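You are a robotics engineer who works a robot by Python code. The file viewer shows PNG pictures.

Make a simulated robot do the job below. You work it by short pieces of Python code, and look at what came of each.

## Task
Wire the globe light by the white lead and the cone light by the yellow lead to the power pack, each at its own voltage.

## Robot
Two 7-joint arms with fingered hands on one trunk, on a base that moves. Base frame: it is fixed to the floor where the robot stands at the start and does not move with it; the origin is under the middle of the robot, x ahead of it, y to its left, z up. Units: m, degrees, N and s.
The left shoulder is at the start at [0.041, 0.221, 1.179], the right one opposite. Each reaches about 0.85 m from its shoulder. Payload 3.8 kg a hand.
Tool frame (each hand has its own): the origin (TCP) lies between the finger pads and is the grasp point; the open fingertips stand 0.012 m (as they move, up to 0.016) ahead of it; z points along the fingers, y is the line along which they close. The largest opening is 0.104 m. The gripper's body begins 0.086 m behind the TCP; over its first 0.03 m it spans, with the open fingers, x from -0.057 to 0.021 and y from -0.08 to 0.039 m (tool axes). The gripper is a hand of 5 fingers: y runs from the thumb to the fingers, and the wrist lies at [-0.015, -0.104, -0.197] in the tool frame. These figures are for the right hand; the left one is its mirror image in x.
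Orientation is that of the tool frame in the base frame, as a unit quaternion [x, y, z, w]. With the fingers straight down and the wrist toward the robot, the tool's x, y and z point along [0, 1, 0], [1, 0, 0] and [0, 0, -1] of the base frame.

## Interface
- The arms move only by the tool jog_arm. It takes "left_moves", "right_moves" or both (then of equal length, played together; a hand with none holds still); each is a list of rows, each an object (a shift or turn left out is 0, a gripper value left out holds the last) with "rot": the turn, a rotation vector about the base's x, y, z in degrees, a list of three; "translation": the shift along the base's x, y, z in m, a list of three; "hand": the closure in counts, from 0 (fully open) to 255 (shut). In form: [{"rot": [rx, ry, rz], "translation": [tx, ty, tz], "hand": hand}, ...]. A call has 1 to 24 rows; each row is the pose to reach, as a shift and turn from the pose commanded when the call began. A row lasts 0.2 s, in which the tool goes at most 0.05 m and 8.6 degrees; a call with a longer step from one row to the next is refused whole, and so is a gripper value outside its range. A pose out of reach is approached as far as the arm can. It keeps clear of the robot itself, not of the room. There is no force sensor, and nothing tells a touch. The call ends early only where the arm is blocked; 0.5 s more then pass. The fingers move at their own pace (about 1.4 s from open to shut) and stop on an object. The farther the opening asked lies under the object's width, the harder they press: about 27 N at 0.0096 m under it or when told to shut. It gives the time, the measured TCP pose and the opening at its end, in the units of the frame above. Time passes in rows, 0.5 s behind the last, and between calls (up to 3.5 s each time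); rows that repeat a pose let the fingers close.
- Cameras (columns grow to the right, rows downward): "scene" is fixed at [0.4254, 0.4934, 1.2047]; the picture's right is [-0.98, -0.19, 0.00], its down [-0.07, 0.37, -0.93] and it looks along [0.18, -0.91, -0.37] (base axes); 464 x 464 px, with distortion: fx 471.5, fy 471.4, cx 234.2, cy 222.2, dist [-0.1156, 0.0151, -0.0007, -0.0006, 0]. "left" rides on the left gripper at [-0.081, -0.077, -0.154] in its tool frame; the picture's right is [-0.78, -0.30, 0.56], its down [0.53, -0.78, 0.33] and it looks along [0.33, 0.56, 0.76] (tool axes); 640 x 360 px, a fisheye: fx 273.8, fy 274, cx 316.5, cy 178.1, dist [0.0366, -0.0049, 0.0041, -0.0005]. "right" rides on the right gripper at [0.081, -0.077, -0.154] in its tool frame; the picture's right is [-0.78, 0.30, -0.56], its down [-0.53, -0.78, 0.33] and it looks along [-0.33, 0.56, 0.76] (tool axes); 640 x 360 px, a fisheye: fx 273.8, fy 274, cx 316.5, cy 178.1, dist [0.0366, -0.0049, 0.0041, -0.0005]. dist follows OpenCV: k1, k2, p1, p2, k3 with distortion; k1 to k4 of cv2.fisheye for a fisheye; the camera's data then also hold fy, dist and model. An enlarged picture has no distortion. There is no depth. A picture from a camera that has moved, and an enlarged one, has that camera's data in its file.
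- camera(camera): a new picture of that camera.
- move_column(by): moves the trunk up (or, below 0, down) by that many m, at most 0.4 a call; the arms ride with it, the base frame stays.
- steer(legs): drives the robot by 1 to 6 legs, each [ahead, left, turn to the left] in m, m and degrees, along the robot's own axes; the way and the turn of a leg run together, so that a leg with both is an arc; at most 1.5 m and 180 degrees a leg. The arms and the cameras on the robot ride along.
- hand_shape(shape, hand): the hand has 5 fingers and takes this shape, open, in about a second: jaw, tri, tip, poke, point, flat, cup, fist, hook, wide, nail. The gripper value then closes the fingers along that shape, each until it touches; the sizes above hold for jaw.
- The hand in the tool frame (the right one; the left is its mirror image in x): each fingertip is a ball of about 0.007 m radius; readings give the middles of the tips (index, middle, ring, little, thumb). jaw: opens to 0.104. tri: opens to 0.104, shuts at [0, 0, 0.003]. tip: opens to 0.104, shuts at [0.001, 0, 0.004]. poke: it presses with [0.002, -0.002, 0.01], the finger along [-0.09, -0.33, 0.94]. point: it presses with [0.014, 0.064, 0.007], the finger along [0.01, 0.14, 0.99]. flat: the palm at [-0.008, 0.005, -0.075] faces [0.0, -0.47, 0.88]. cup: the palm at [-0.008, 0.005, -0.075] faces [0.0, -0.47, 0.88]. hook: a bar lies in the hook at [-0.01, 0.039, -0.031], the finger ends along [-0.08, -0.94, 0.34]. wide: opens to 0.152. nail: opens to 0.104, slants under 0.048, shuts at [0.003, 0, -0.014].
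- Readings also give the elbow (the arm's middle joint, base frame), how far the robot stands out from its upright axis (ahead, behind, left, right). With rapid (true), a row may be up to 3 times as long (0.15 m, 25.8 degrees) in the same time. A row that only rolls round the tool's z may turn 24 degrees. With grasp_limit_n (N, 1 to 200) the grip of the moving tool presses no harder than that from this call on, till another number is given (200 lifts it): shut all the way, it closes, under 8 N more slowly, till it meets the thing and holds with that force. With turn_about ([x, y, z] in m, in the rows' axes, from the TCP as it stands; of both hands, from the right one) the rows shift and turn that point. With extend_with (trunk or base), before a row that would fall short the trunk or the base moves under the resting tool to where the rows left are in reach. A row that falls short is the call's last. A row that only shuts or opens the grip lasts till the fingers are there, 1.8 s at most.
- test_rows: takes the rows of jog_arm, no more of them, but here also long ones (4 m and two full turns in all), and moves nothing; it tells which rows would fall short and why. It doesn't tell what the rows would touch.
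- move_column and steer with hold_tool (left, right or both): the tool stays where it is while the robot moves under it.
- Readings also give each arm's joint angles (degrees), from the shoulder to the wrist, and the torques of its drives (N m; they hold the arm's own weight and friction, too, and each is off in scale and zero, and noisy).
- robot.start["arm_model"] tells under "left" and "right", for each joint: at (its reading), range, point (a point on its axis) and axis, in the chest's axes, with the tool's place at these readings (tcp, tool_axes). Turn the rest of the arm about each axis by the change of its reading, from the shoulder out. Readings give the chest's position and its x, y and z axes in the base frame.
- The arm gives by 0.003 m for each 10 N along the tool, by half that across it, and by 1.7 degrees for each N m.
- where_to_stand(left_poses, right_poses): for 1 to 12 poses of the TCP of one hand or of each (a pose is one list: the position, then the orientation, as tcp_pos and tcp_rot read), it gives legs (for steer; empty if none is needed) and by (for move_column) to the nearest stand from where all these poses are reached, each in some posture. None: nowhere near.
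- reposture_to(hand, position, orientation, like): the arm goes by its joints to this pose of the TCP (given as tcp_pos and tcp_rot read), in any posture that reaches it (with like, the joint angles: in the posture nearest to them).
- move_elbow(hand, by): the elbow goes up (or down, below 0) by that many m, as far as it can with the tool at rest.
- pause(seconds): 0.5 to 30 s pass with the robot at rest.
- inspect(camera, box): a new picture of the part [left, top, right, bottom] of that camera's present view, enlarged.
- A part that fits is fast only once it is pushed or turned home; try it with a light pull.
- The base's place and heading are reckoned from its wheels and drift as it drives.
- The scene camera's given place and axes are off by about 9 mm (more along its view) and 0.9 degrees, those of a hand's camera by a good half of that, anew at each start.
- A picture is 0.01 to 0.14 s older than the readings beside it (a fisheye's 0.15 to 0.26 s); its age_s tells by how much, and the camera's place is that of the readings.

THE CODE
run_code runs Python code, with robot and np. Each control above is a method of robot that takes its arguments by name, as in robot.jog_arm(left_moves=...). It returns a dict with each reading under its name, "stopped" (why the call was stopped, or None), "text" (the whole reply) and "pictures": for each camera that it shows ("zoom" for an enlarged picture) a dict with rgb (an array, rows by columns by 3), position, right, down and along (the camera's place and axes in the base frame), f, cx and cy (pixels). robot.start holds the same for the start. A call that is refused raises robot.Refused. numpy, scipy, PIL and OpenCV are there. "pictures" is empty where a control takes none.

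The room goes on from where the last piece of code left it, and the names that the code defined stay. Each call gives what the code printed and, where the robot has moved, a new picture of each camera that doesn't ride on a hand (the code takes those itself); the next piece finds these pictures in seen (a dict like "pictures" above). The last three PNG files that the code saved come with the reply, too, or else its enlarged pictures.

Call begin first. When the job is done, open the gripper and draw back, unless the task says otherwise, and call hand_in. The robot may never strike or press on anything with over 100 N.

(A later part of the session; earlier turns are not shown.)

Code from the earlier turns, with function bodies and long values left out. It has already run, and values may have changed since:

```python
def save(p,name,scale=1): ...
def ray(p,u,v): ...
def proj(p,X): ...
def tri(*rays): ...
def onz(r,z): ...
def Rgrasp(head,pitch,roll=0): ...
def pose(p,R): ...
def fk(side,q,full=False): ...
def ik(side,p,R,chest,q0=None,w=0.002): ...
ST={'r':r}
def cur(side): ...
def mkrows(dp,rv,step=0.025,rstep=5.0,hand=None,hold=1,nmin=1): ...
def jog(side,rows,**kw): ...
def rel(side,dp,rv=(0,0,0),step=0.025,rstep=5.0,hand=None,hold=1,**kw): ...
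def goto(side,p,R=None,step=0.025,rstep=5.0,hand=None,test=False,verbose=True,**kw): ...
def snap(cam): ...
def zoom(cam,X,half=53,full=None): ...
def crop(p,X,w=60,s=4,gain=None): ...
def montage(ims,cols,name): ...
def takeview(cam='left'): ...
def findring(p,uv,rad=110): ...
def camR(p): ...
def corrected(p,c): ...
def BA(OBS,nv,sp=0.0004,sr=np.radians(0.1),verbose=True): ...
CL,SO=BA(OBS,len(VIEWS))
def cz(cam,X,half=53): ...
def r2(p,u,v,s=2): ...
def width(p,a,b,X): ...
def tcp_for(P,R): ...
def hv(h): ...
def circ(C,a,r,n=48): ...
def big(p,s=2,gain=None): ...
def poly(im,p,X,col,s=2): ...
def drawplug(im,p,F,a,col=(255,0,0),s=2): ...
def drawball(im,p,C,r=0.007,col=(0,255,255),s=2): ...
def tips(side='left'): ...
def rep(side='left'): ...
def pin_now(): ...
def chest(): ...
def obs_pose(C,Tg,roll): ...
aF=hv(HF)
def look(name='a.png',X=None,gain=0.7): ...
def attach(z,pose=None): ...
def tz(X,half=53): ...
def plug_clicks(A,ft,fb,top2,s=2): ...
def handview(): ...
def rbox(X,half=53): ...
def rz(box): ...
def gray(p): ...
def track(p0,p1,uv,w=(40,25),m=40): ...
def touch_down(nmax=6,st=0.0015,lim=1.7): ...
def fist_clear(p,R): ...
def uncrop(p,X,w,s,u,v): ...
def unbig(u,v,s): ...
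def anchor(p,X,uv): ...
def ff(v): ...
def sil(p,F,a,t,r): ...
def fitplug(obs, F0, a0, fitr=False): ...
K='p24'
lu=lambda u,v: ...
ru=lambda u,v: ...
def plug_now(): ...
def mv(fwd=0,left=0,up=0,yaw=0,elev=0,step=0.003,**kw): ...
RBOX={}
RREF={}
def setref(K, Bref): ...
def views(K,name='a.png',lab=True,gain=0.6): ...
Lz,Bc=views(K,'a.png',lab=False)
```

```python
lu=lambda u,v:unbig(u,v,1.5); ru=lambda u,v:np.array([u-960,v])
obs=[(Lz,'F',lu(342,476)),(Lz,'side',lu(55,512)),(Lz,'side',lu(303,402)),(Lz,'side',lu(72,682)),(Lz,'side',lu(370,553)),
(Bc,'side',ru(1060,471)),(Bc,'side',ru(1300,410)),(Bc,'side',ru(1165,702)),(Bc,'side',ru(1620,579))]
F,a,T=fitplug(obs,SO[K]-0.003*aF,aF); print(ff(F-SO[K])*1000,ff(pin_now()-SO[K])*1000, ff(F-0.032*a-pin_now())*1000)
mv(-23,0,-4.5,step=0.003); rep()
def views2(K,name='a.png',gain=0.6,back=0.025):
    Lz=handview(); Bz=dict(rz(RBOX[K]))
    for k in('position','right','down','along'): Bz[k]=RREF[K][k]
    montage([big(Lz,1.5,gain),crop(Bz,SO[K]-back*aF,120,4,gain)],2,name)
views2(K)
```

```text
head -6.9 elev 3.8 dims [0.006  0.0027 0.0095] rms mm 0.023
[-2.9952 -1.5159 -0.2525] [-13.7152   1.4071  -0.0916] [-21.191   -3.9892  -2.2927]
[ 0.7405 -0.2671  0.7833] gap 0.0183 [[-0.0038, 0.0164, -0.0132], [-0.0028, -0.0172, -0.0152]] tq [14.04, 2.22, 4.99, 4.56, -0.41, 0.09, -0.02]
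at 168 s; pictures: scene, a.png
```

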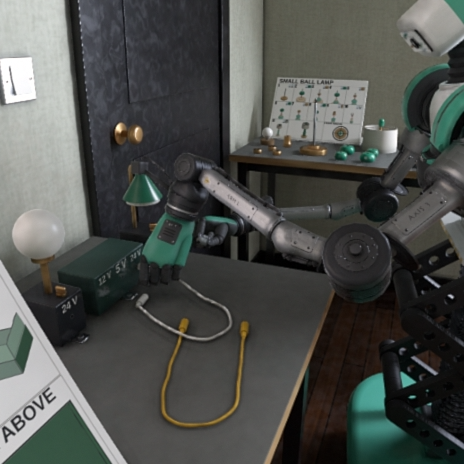

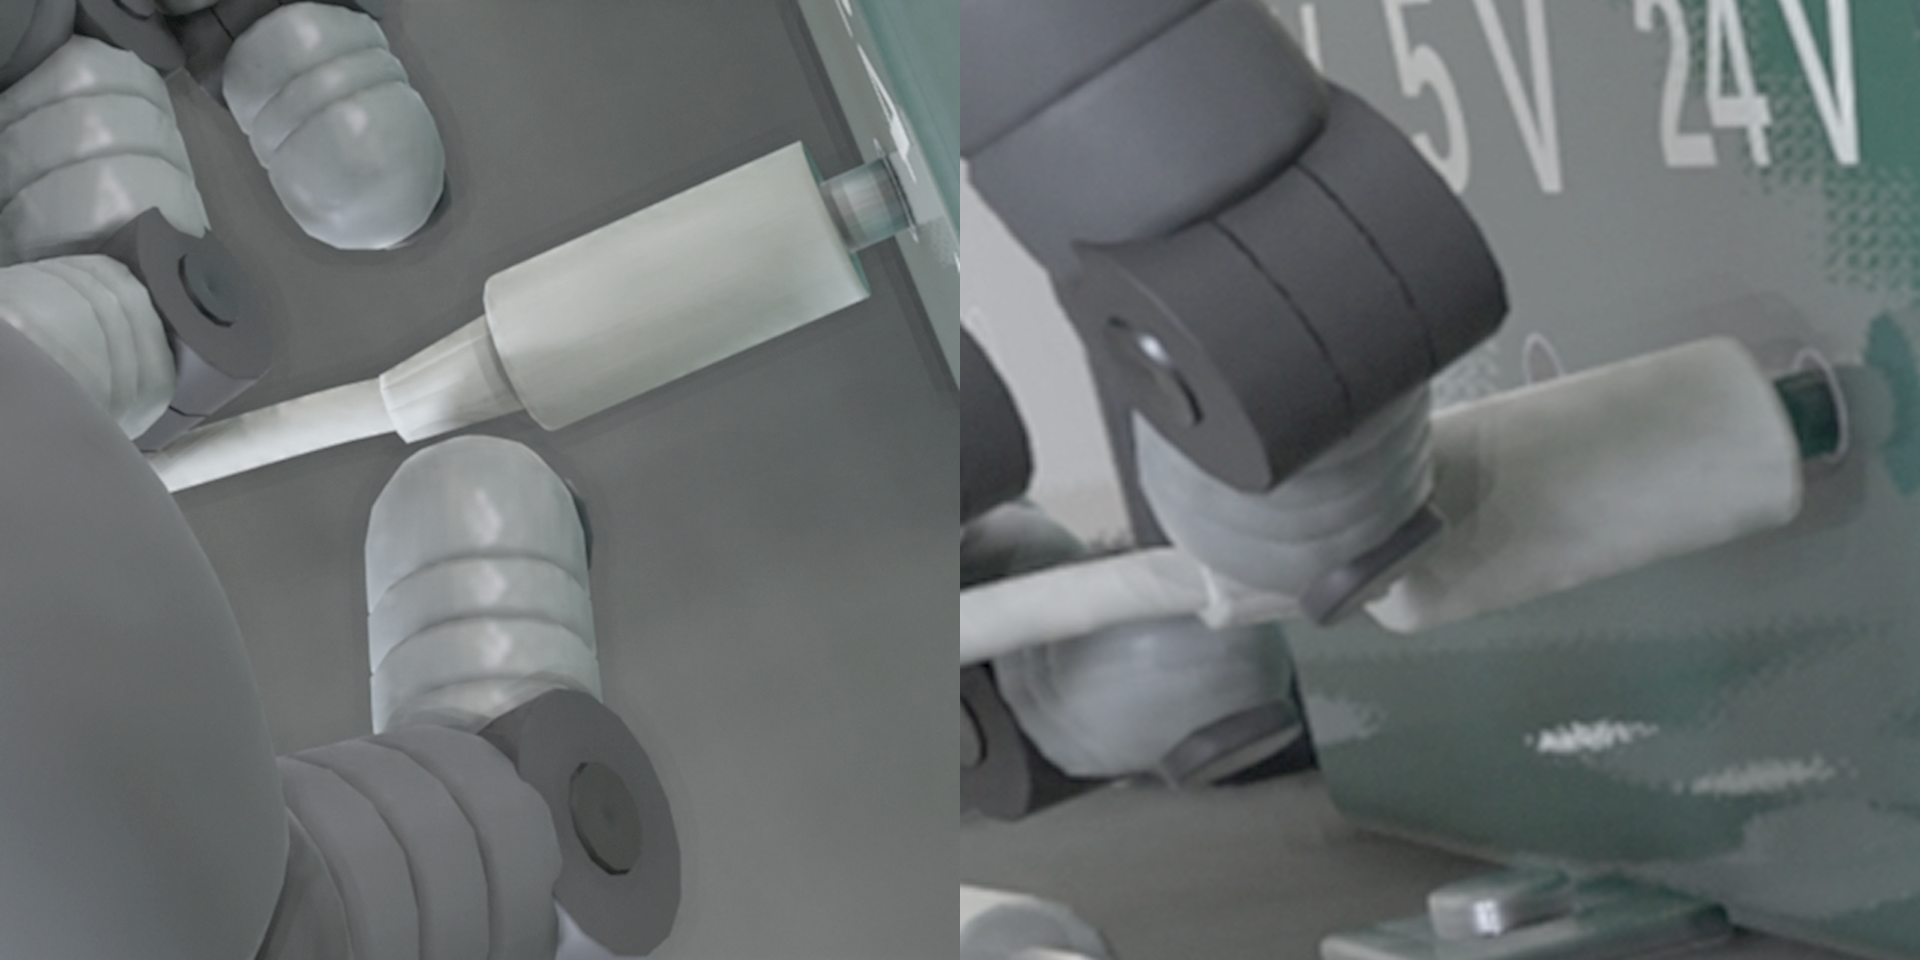

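```python
mv(0,-2.6,-0.3); 
jog('left',[{'hand':255}],grasp_limit_n=6); rep()
views2(K,'a.png')
mv(4,0,1.5,step=0.001); rep()
views2(K,'b.png')
```

```text
[ 0.74   -0.2681  0.7825] gap 0.0018 [[-0.0037, 0.0045, -0.014], [-0.0027, -0.0121, -0.0157]] tq [14.71, 1.93, 5.13, 4.43, -0.38, 0.24, -0.03]
[ 0.7419 -0.2681  0.7845] gap 0.0019 [[-0.0037, 0.0056, -0.0137], [-0.0021, -0.0107, -0.0156]] tq [16.48, 1.2, 6.06, 5.17, -0.73, 1.45, 0.1]
at 172 s; pictures: scene, a.png, b.png
```

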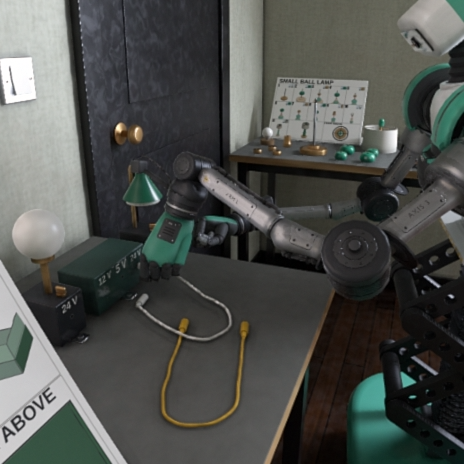

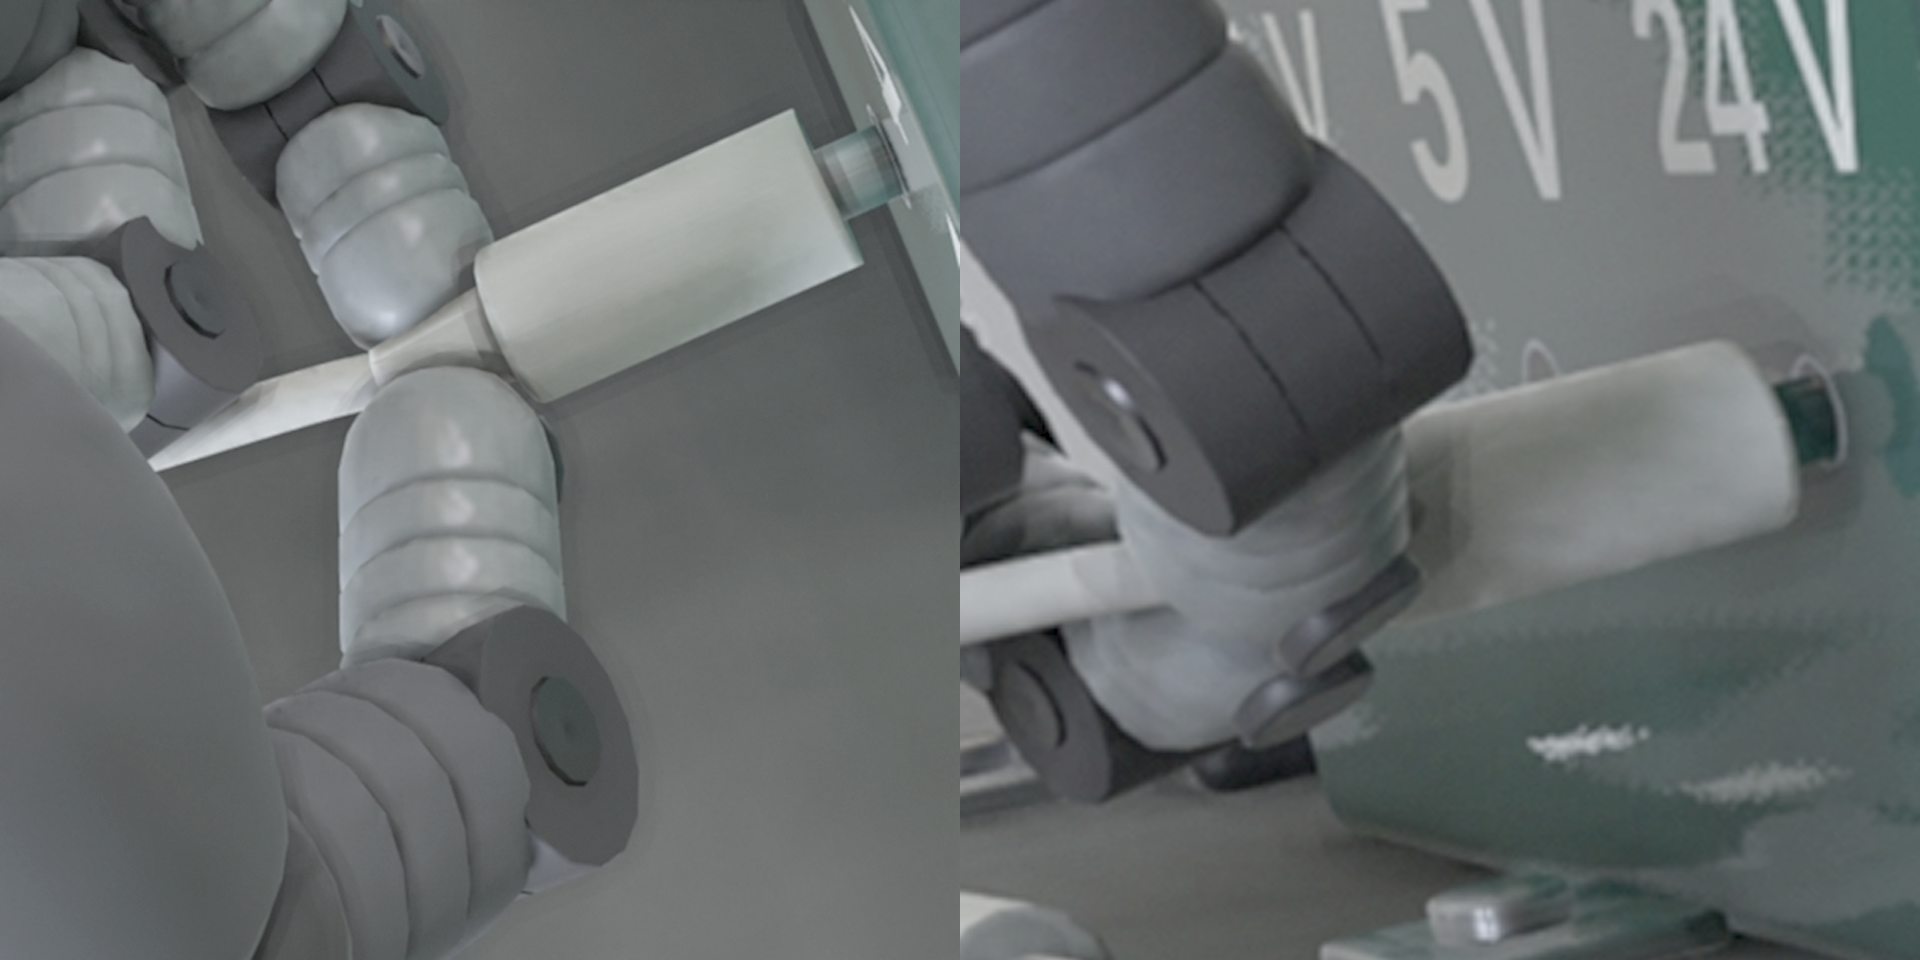

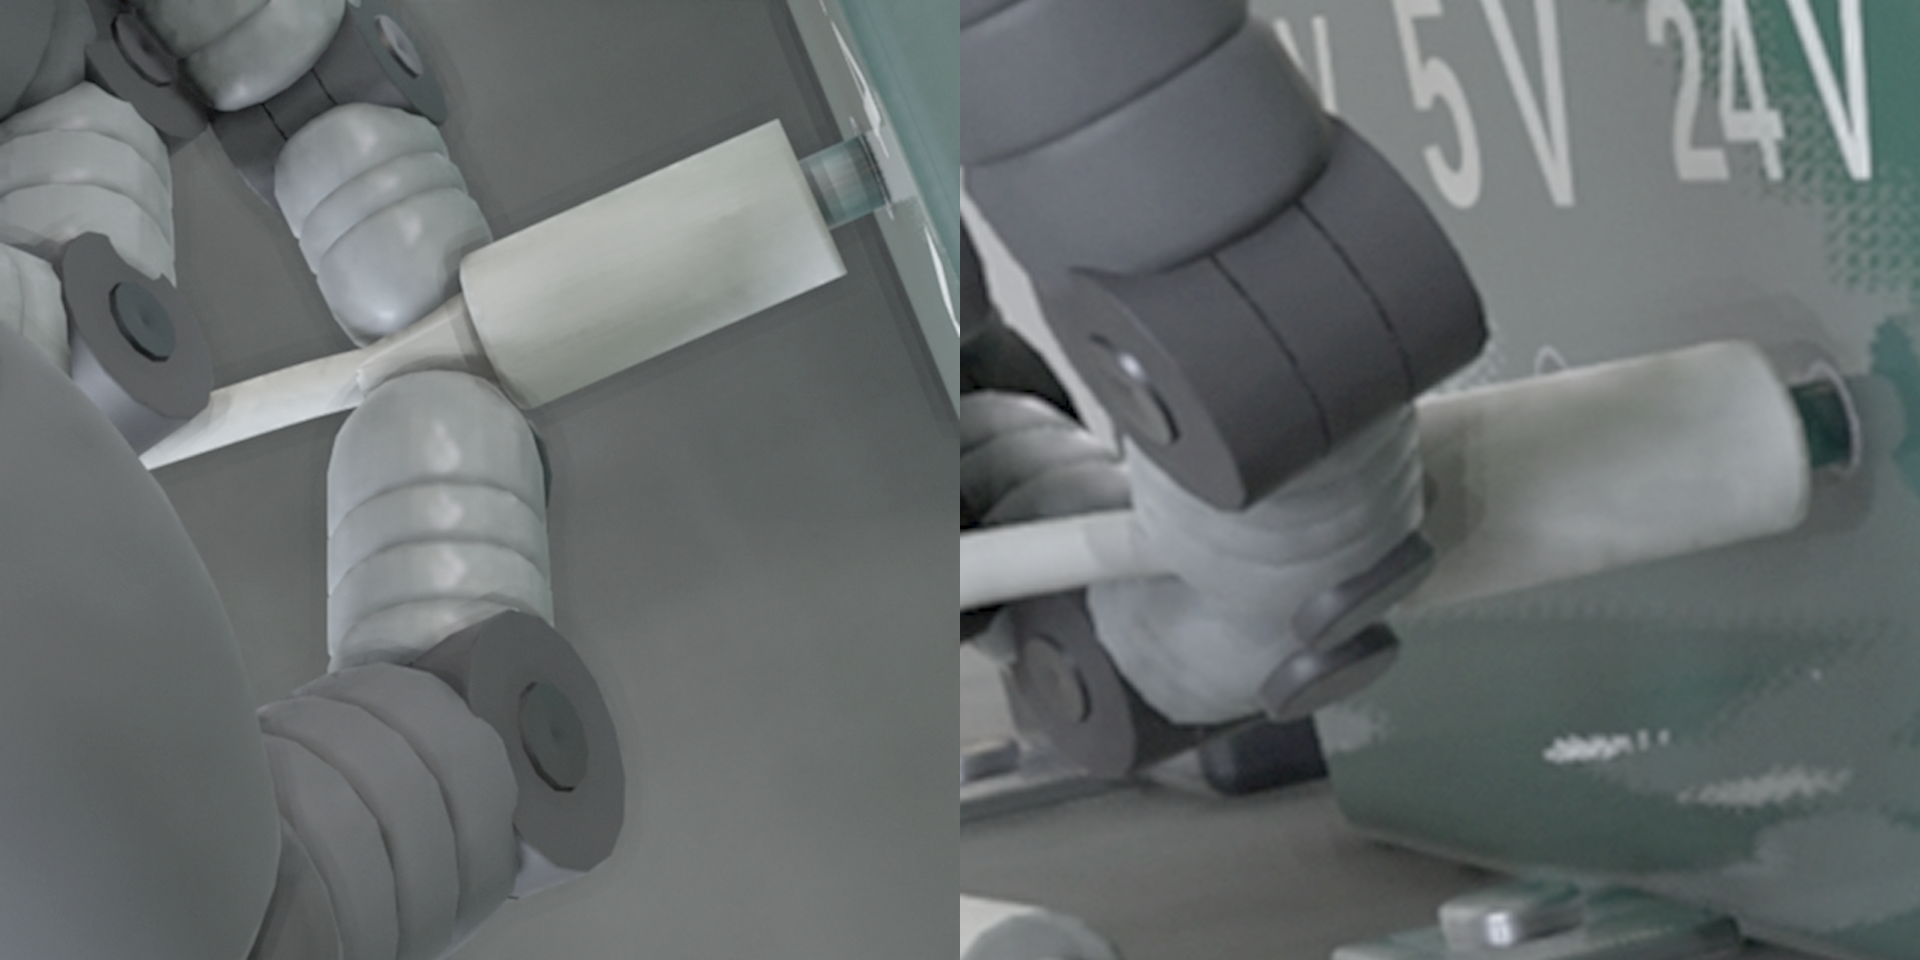

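```python
jog('left',[{'hand':255}]*2,grasp_limit_n=10); rep()
mv(2.5,0,0,step=0.001); rep()
views2(K,'a.png')
mv(2.5,0,0,step=0.001); rep()
views2(K,'b.png')
```

```text
[ 0.7412 -0.2668  0.7836] gap 0.0014 [[-0.0066, 0.0047, -0.0124], [-0.0029, -0.0108, -0.0154]] tq [17.34, 0.04, 6.52, 6.19, -0.58, 2.12, 0.1]
[ 0.7442 -0.2679  0.7832] gap 0.0018 [[-0.0073, 0.0056, -0.0141], [-0.0029, -0.0108, -0.0154]] tq [18.41, -1.17, 5.96, 5.9, -0.5, 2.06, 0.06]
[ 0.7462 -0.2668  0.7832] gap 0.0017 [[-0.0073, 0.0056, -0.0141], [-0.0029, -0.0108, -0.0154]] tq [18.09, -0.99, 6.24, 6.19, -0.6, 2.3, 0.14]
at 174 s; pictures: scene, a.png, b.png
```

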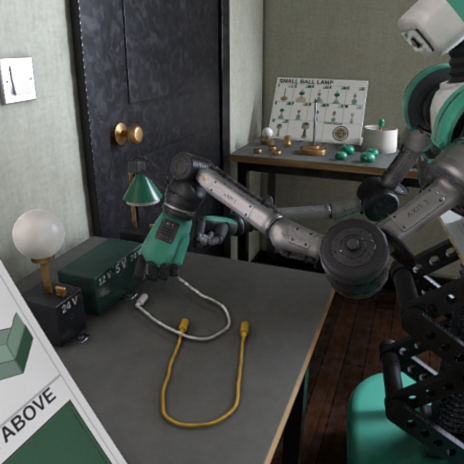

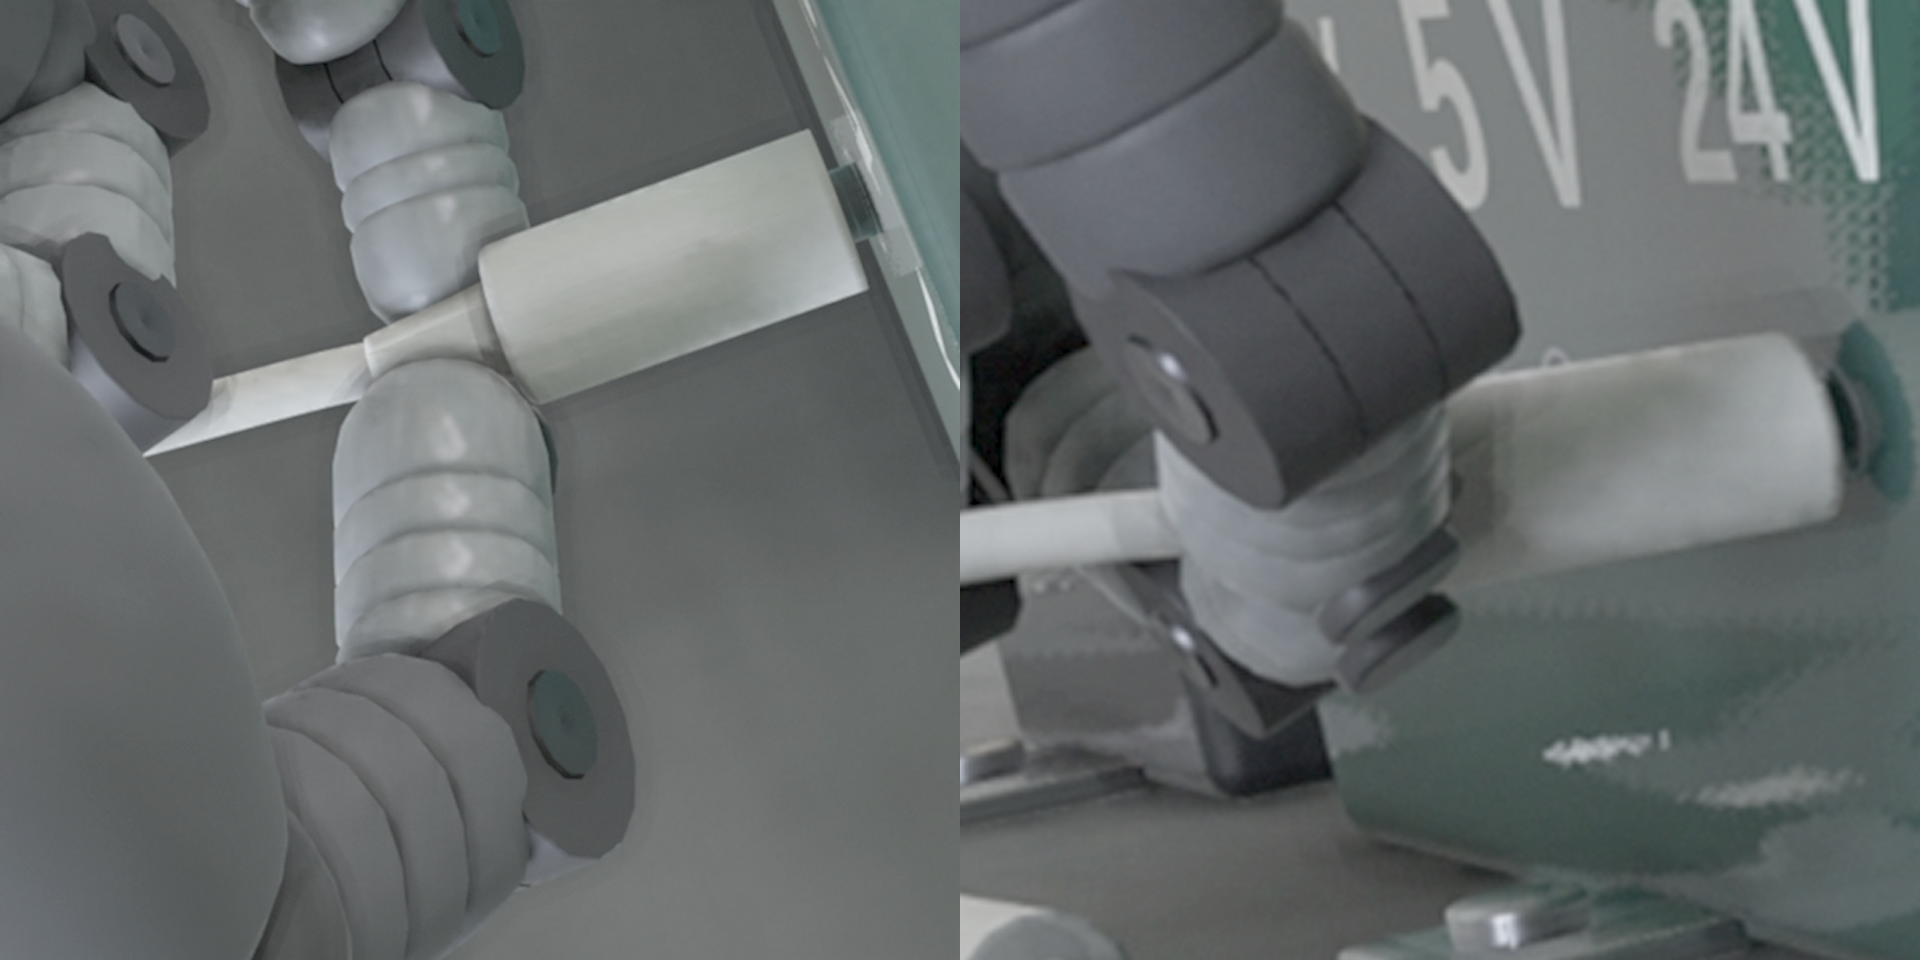

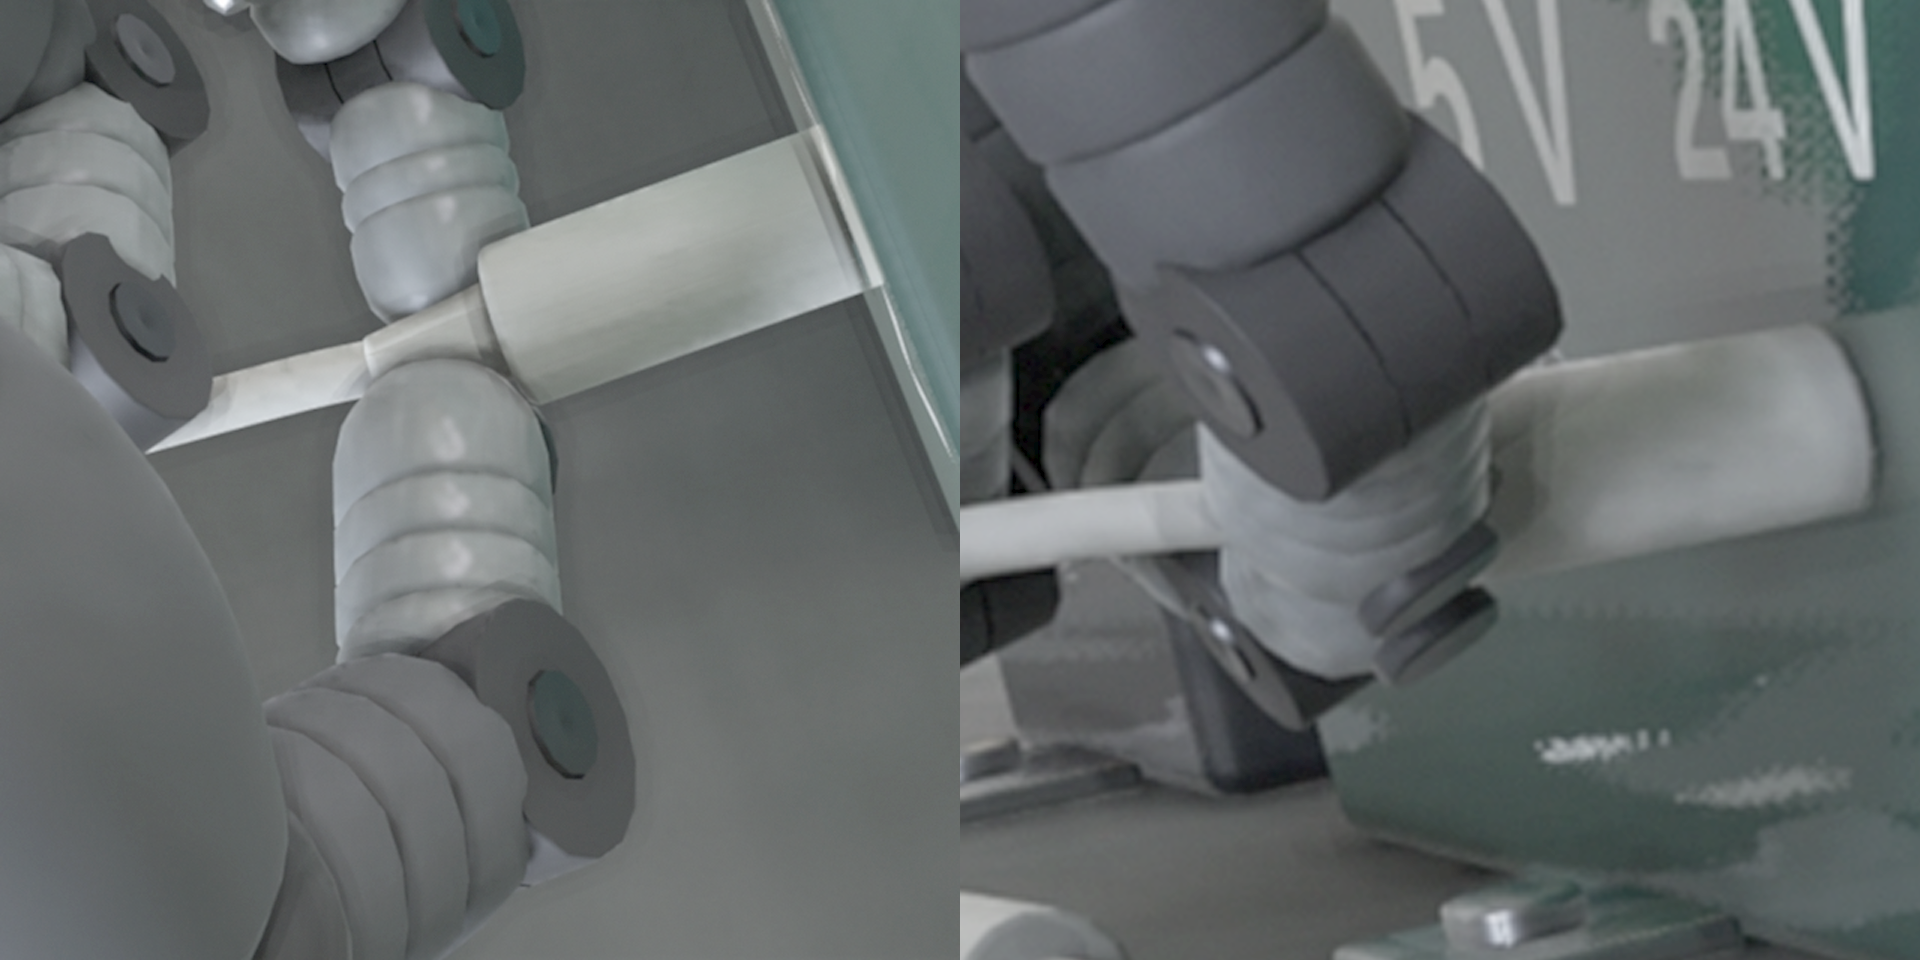

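```python
mv(2.0,-1.5,-0.3,step=0.001); rep()
views2(K,'a.png',back=0.018)
mv(-5,0,0,step=0.001); rep()
jog('left',[{'hand':255}]*2,grasp_limit_n=5); rep()
mv(-3,0,0,step=0.001); rep()
views2(K,'b.png',back=0.018)
```

```text
[ 0.7465 -0.2673  0.7828] gap 0.002 [[-0.0073, 0.0056, -0.0141], [-0.0029, -0.0108, -0.0154]] tq [19.54, -2.07, 6.62, 6.82, -0.87, 3.25, 0.23]
[ 0.7444 -0.2696  0.7833] gap 0.0016 [[-0.0073, 0.0056, -0.0141], [-0.0029, -0.0108, -0.0154]] tq [16.49, -0.81, 5.17, 6.03, 0.0, 1.3, -0.14]
[ 0.7461 -0.2699  0.7834] gap 0.0015 [[-0.0056, 0.0063, -0.0134], [-0.0029, -0.0108, -0.0154]] tq [15.23, -0.23, 4.49, 5.18, 0.01, 0.63, -0.12]
[ 0.7438 -0.2703  0.7849] gap 0.0015 [[-0.0042, 0.0054, -0.0128], [-0.0018, -0.0103, -0.0147]] tq [14.03, 1.56, 4.59, 4.9, 0.08, -0.27, -0.13]
at 181 s; pictures: scene, a.png, b.png
```

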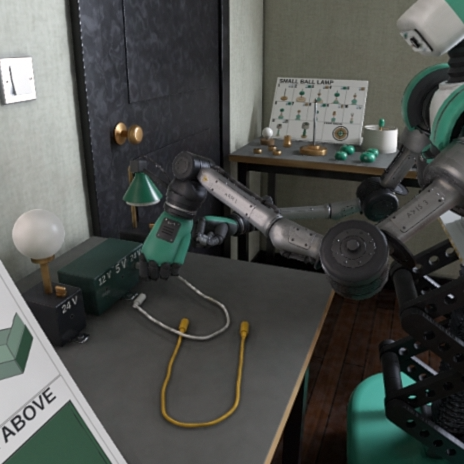

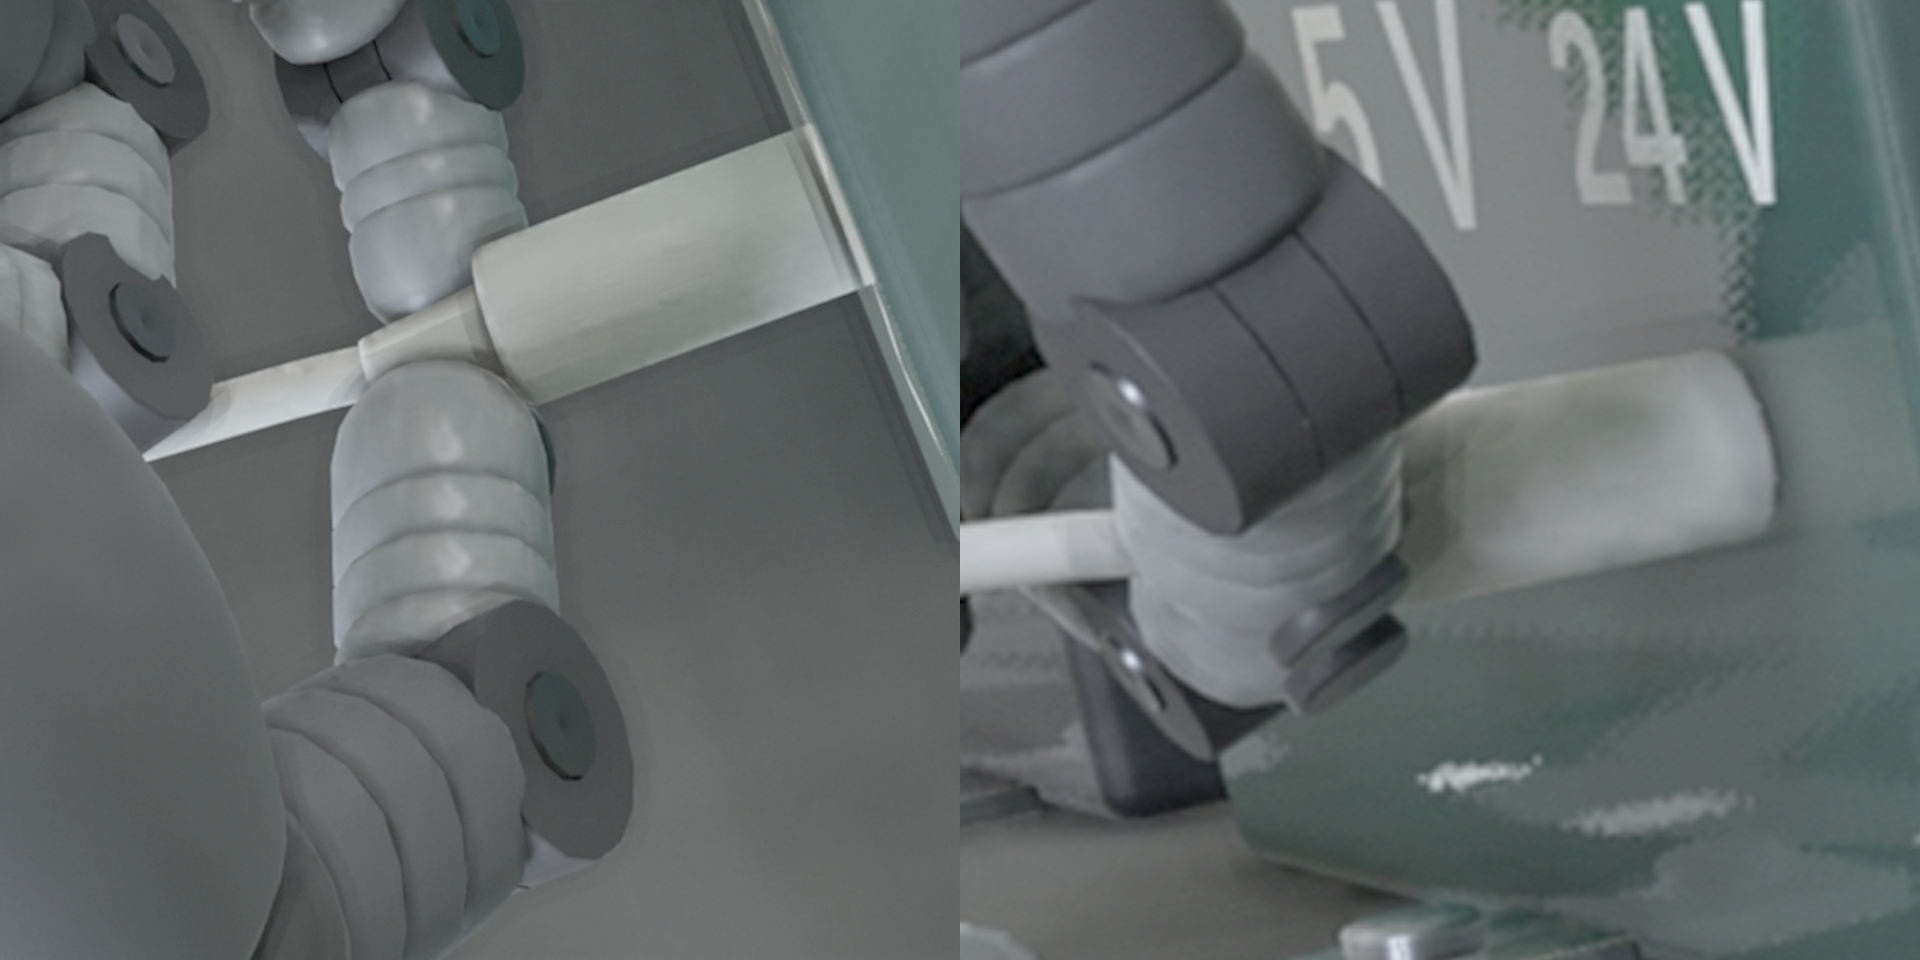

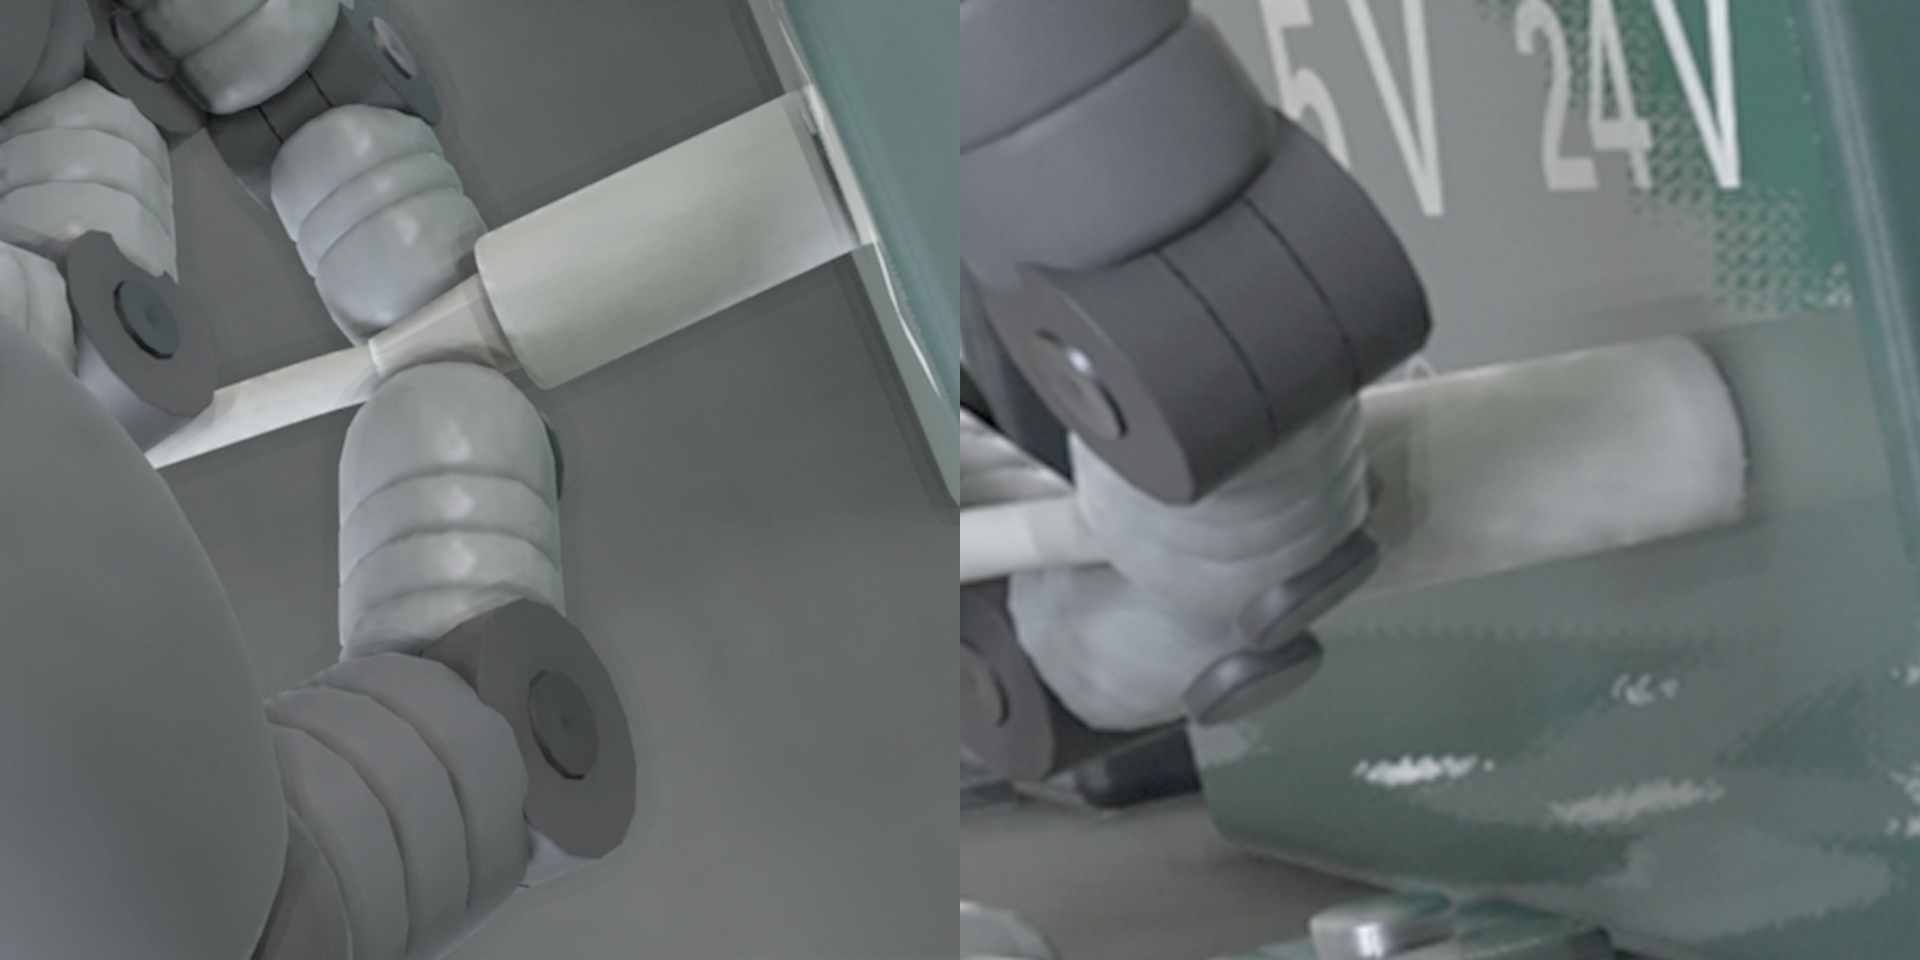

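```python
mv(1,0.5,-0.5)
jog('left',[{'hand':190}]); rep()
mv(-8,6,30,step=0.005)
Sx=tz(SO[K]-0.012*aF); 
Bz=rz(RBOX[K])
montage([big(Sx,1.5,0.6),crop(corrected(Bz,np.zeros(6)),SO[K]-0.018*aF-[0,0,0.0096],120,4,0.6)],2,'a.png')
Rg=Rgrasp(-45,20)
goto('left',[0.69,-0.2,0.83],Rg)
Lf=attach(snap('left')); save(Lf,'b.png',2)
save(robot.inspect(camera='scene',box=[40,240,280,464])['pictures']['zoom'],'c.png',2)
```

```text
[ 0.743  -0.271   0.7843] gap 0.027 [[-0.0017, 0.0196, -0.0138], [-0.0022, -0.0211, -0.0157]] tq [14.54, 2.7, 5.11, 4.28, -0.39, 0.11, -0.03]
left at [ 0.6891 -0.2013  0.8295] err [-0.0009 -0.0013 -0.0005] rot err 0.4 q [51.1, 57.3, -37.4, 112.0, 32.0, -81.7, 89.6] elbow [0.2917, -0.0335, 0.9451] gap 0.027
at 187 s; pictures: scene, a.png, b.png, c.png
```

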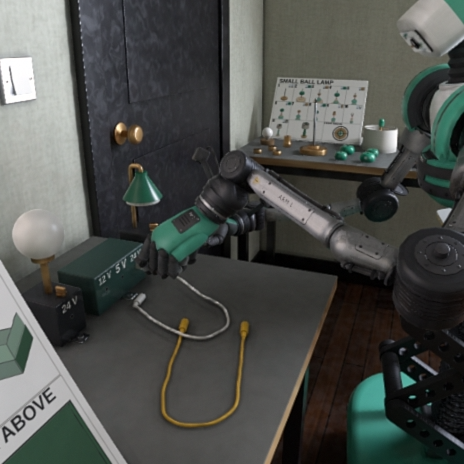

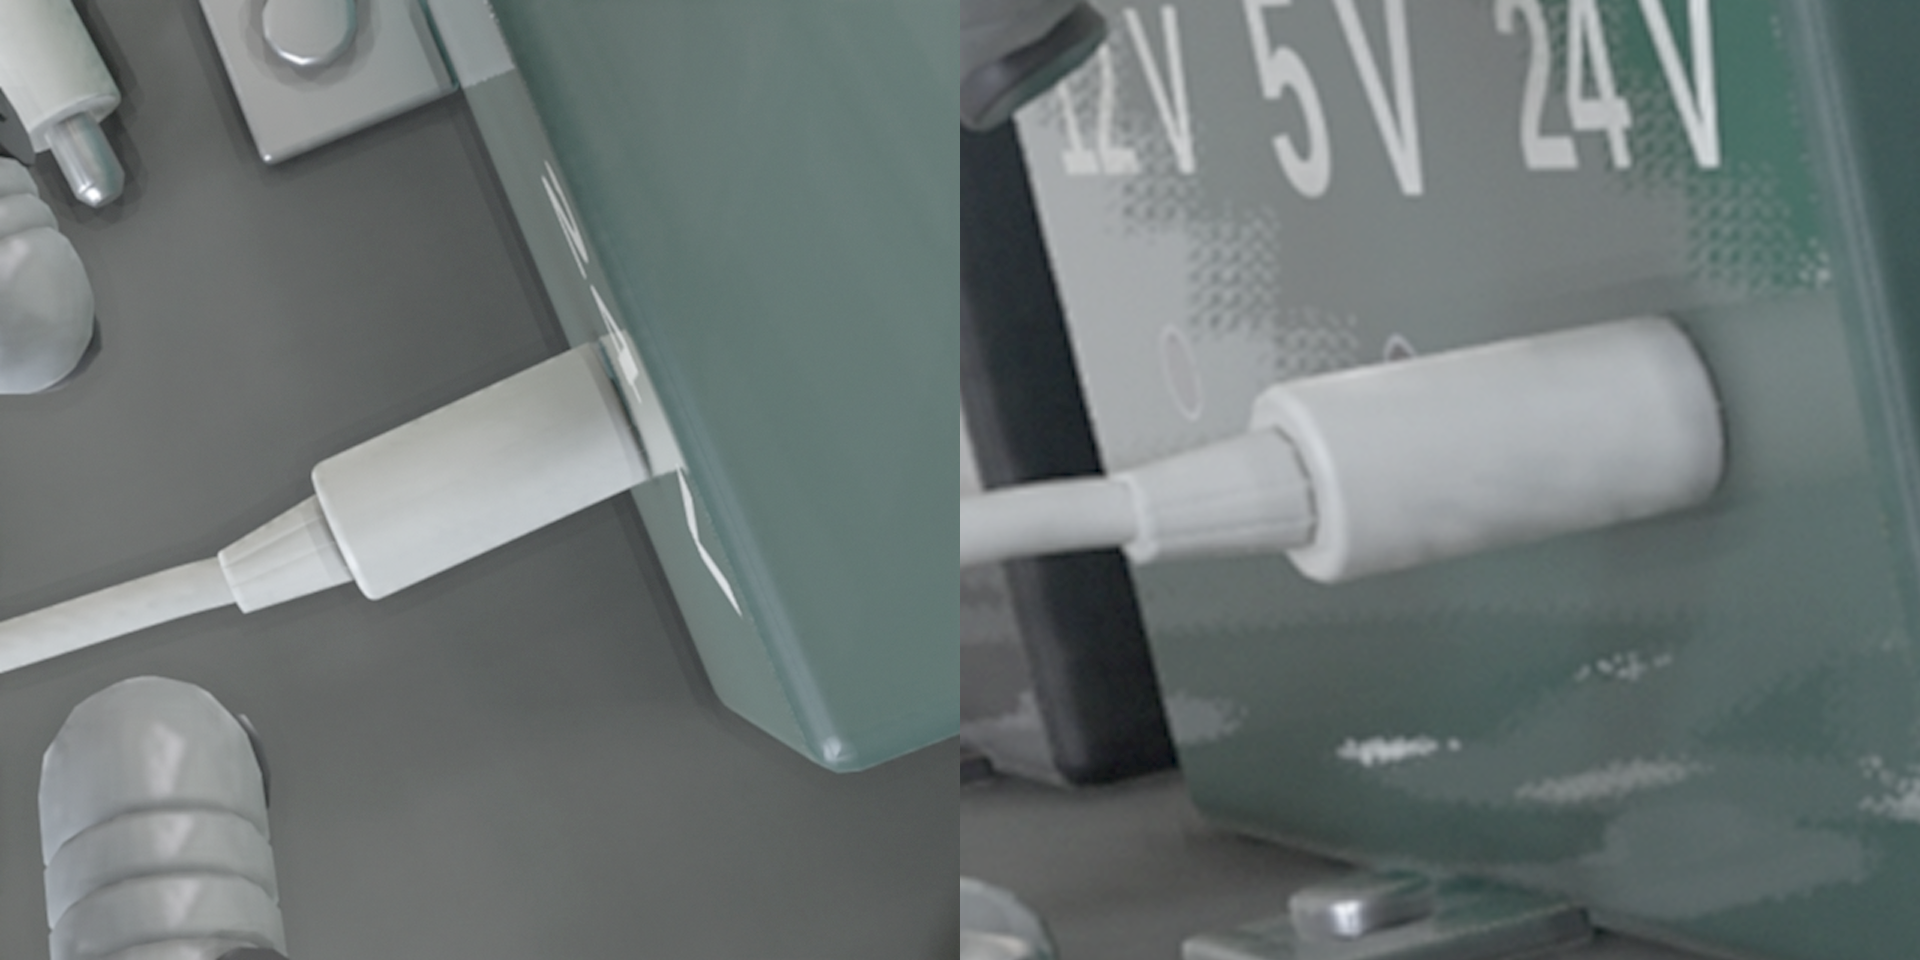

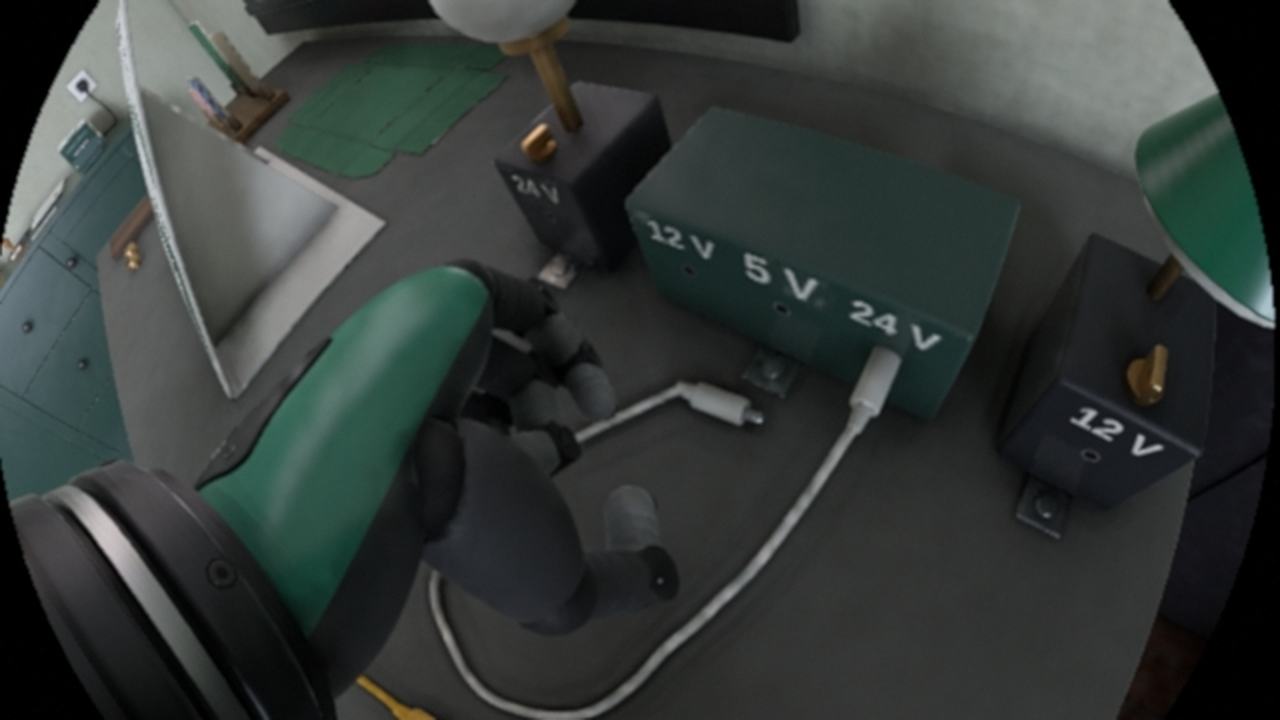

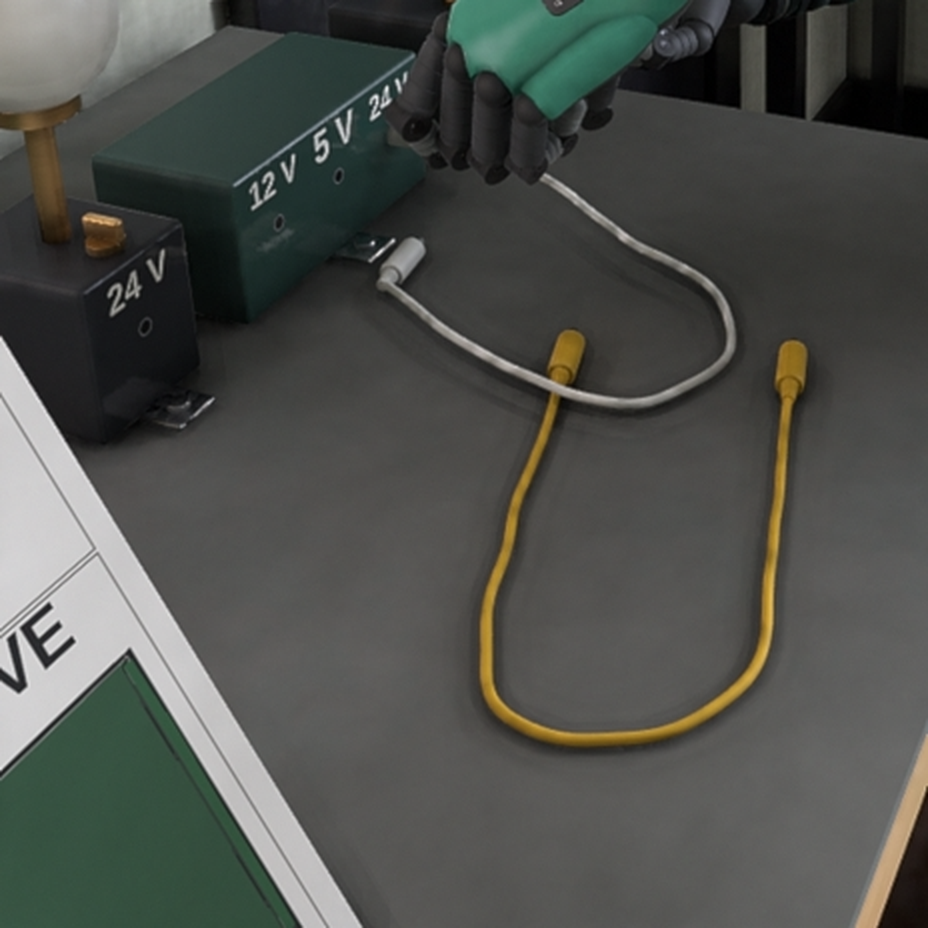

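```python
ZP=0.7655
for n,uv in {'front':(747,412),'back':(693,396),'relief':(680,388),'cable':(600,428)}.items():
    X=onz(r2(Lf,*uv),ZP); print(n,X,ff(X-SO['p5'])*1000)
for uv in((742,375),(782,397)):
    X=onz(r2(Lf,*uv),0.762); print('tab',ff(X-SO['p5'])*1000)
r=robot.hand_shape(shape='tip',hand='left'); ST['r']=r
jog('left',[{'hand':240}],grasp_limit_n=5); rep(); print(ST['r']['left_fingertips'])
```

```text
front [ 0.7458 -0.216   0.7655] [-37.4793  -2.4121 -36.4876]
back [ 0.7449 -0.188   0.7655] [-42.6884  25.128  -36.4876]
relief [ 0.7467 -0.18    0.7655] [-42.0907  33.2997 -36.4876]
cable [ 0.7129 -0.1513  0.7655] [-79.8717  56.5245 -36.4876]
tab [-20.0865  11.028  -39.9876]
tab [-21.4154 -12.3179 -39.9876]
[ 0.6893 -0.2014  0.8293] gap 0.0047 [[-0.0004, 0.0101, 0.0042], [-0.0006, -0.0115, 0.0039]] tq [10.99, 6.25, 6.67, 2.96, -0.63, 0.36, -0.04]
[[-0.0004, 0.0101, 0.0042], [0.009, -0.003, -0.0475], [0.0247, -0.0059, -0.0552], [0.0367, -0.0085, -0.062], [-0.0006, -0.0115, 0.0039]]
at 190 s; pictures: scene
```

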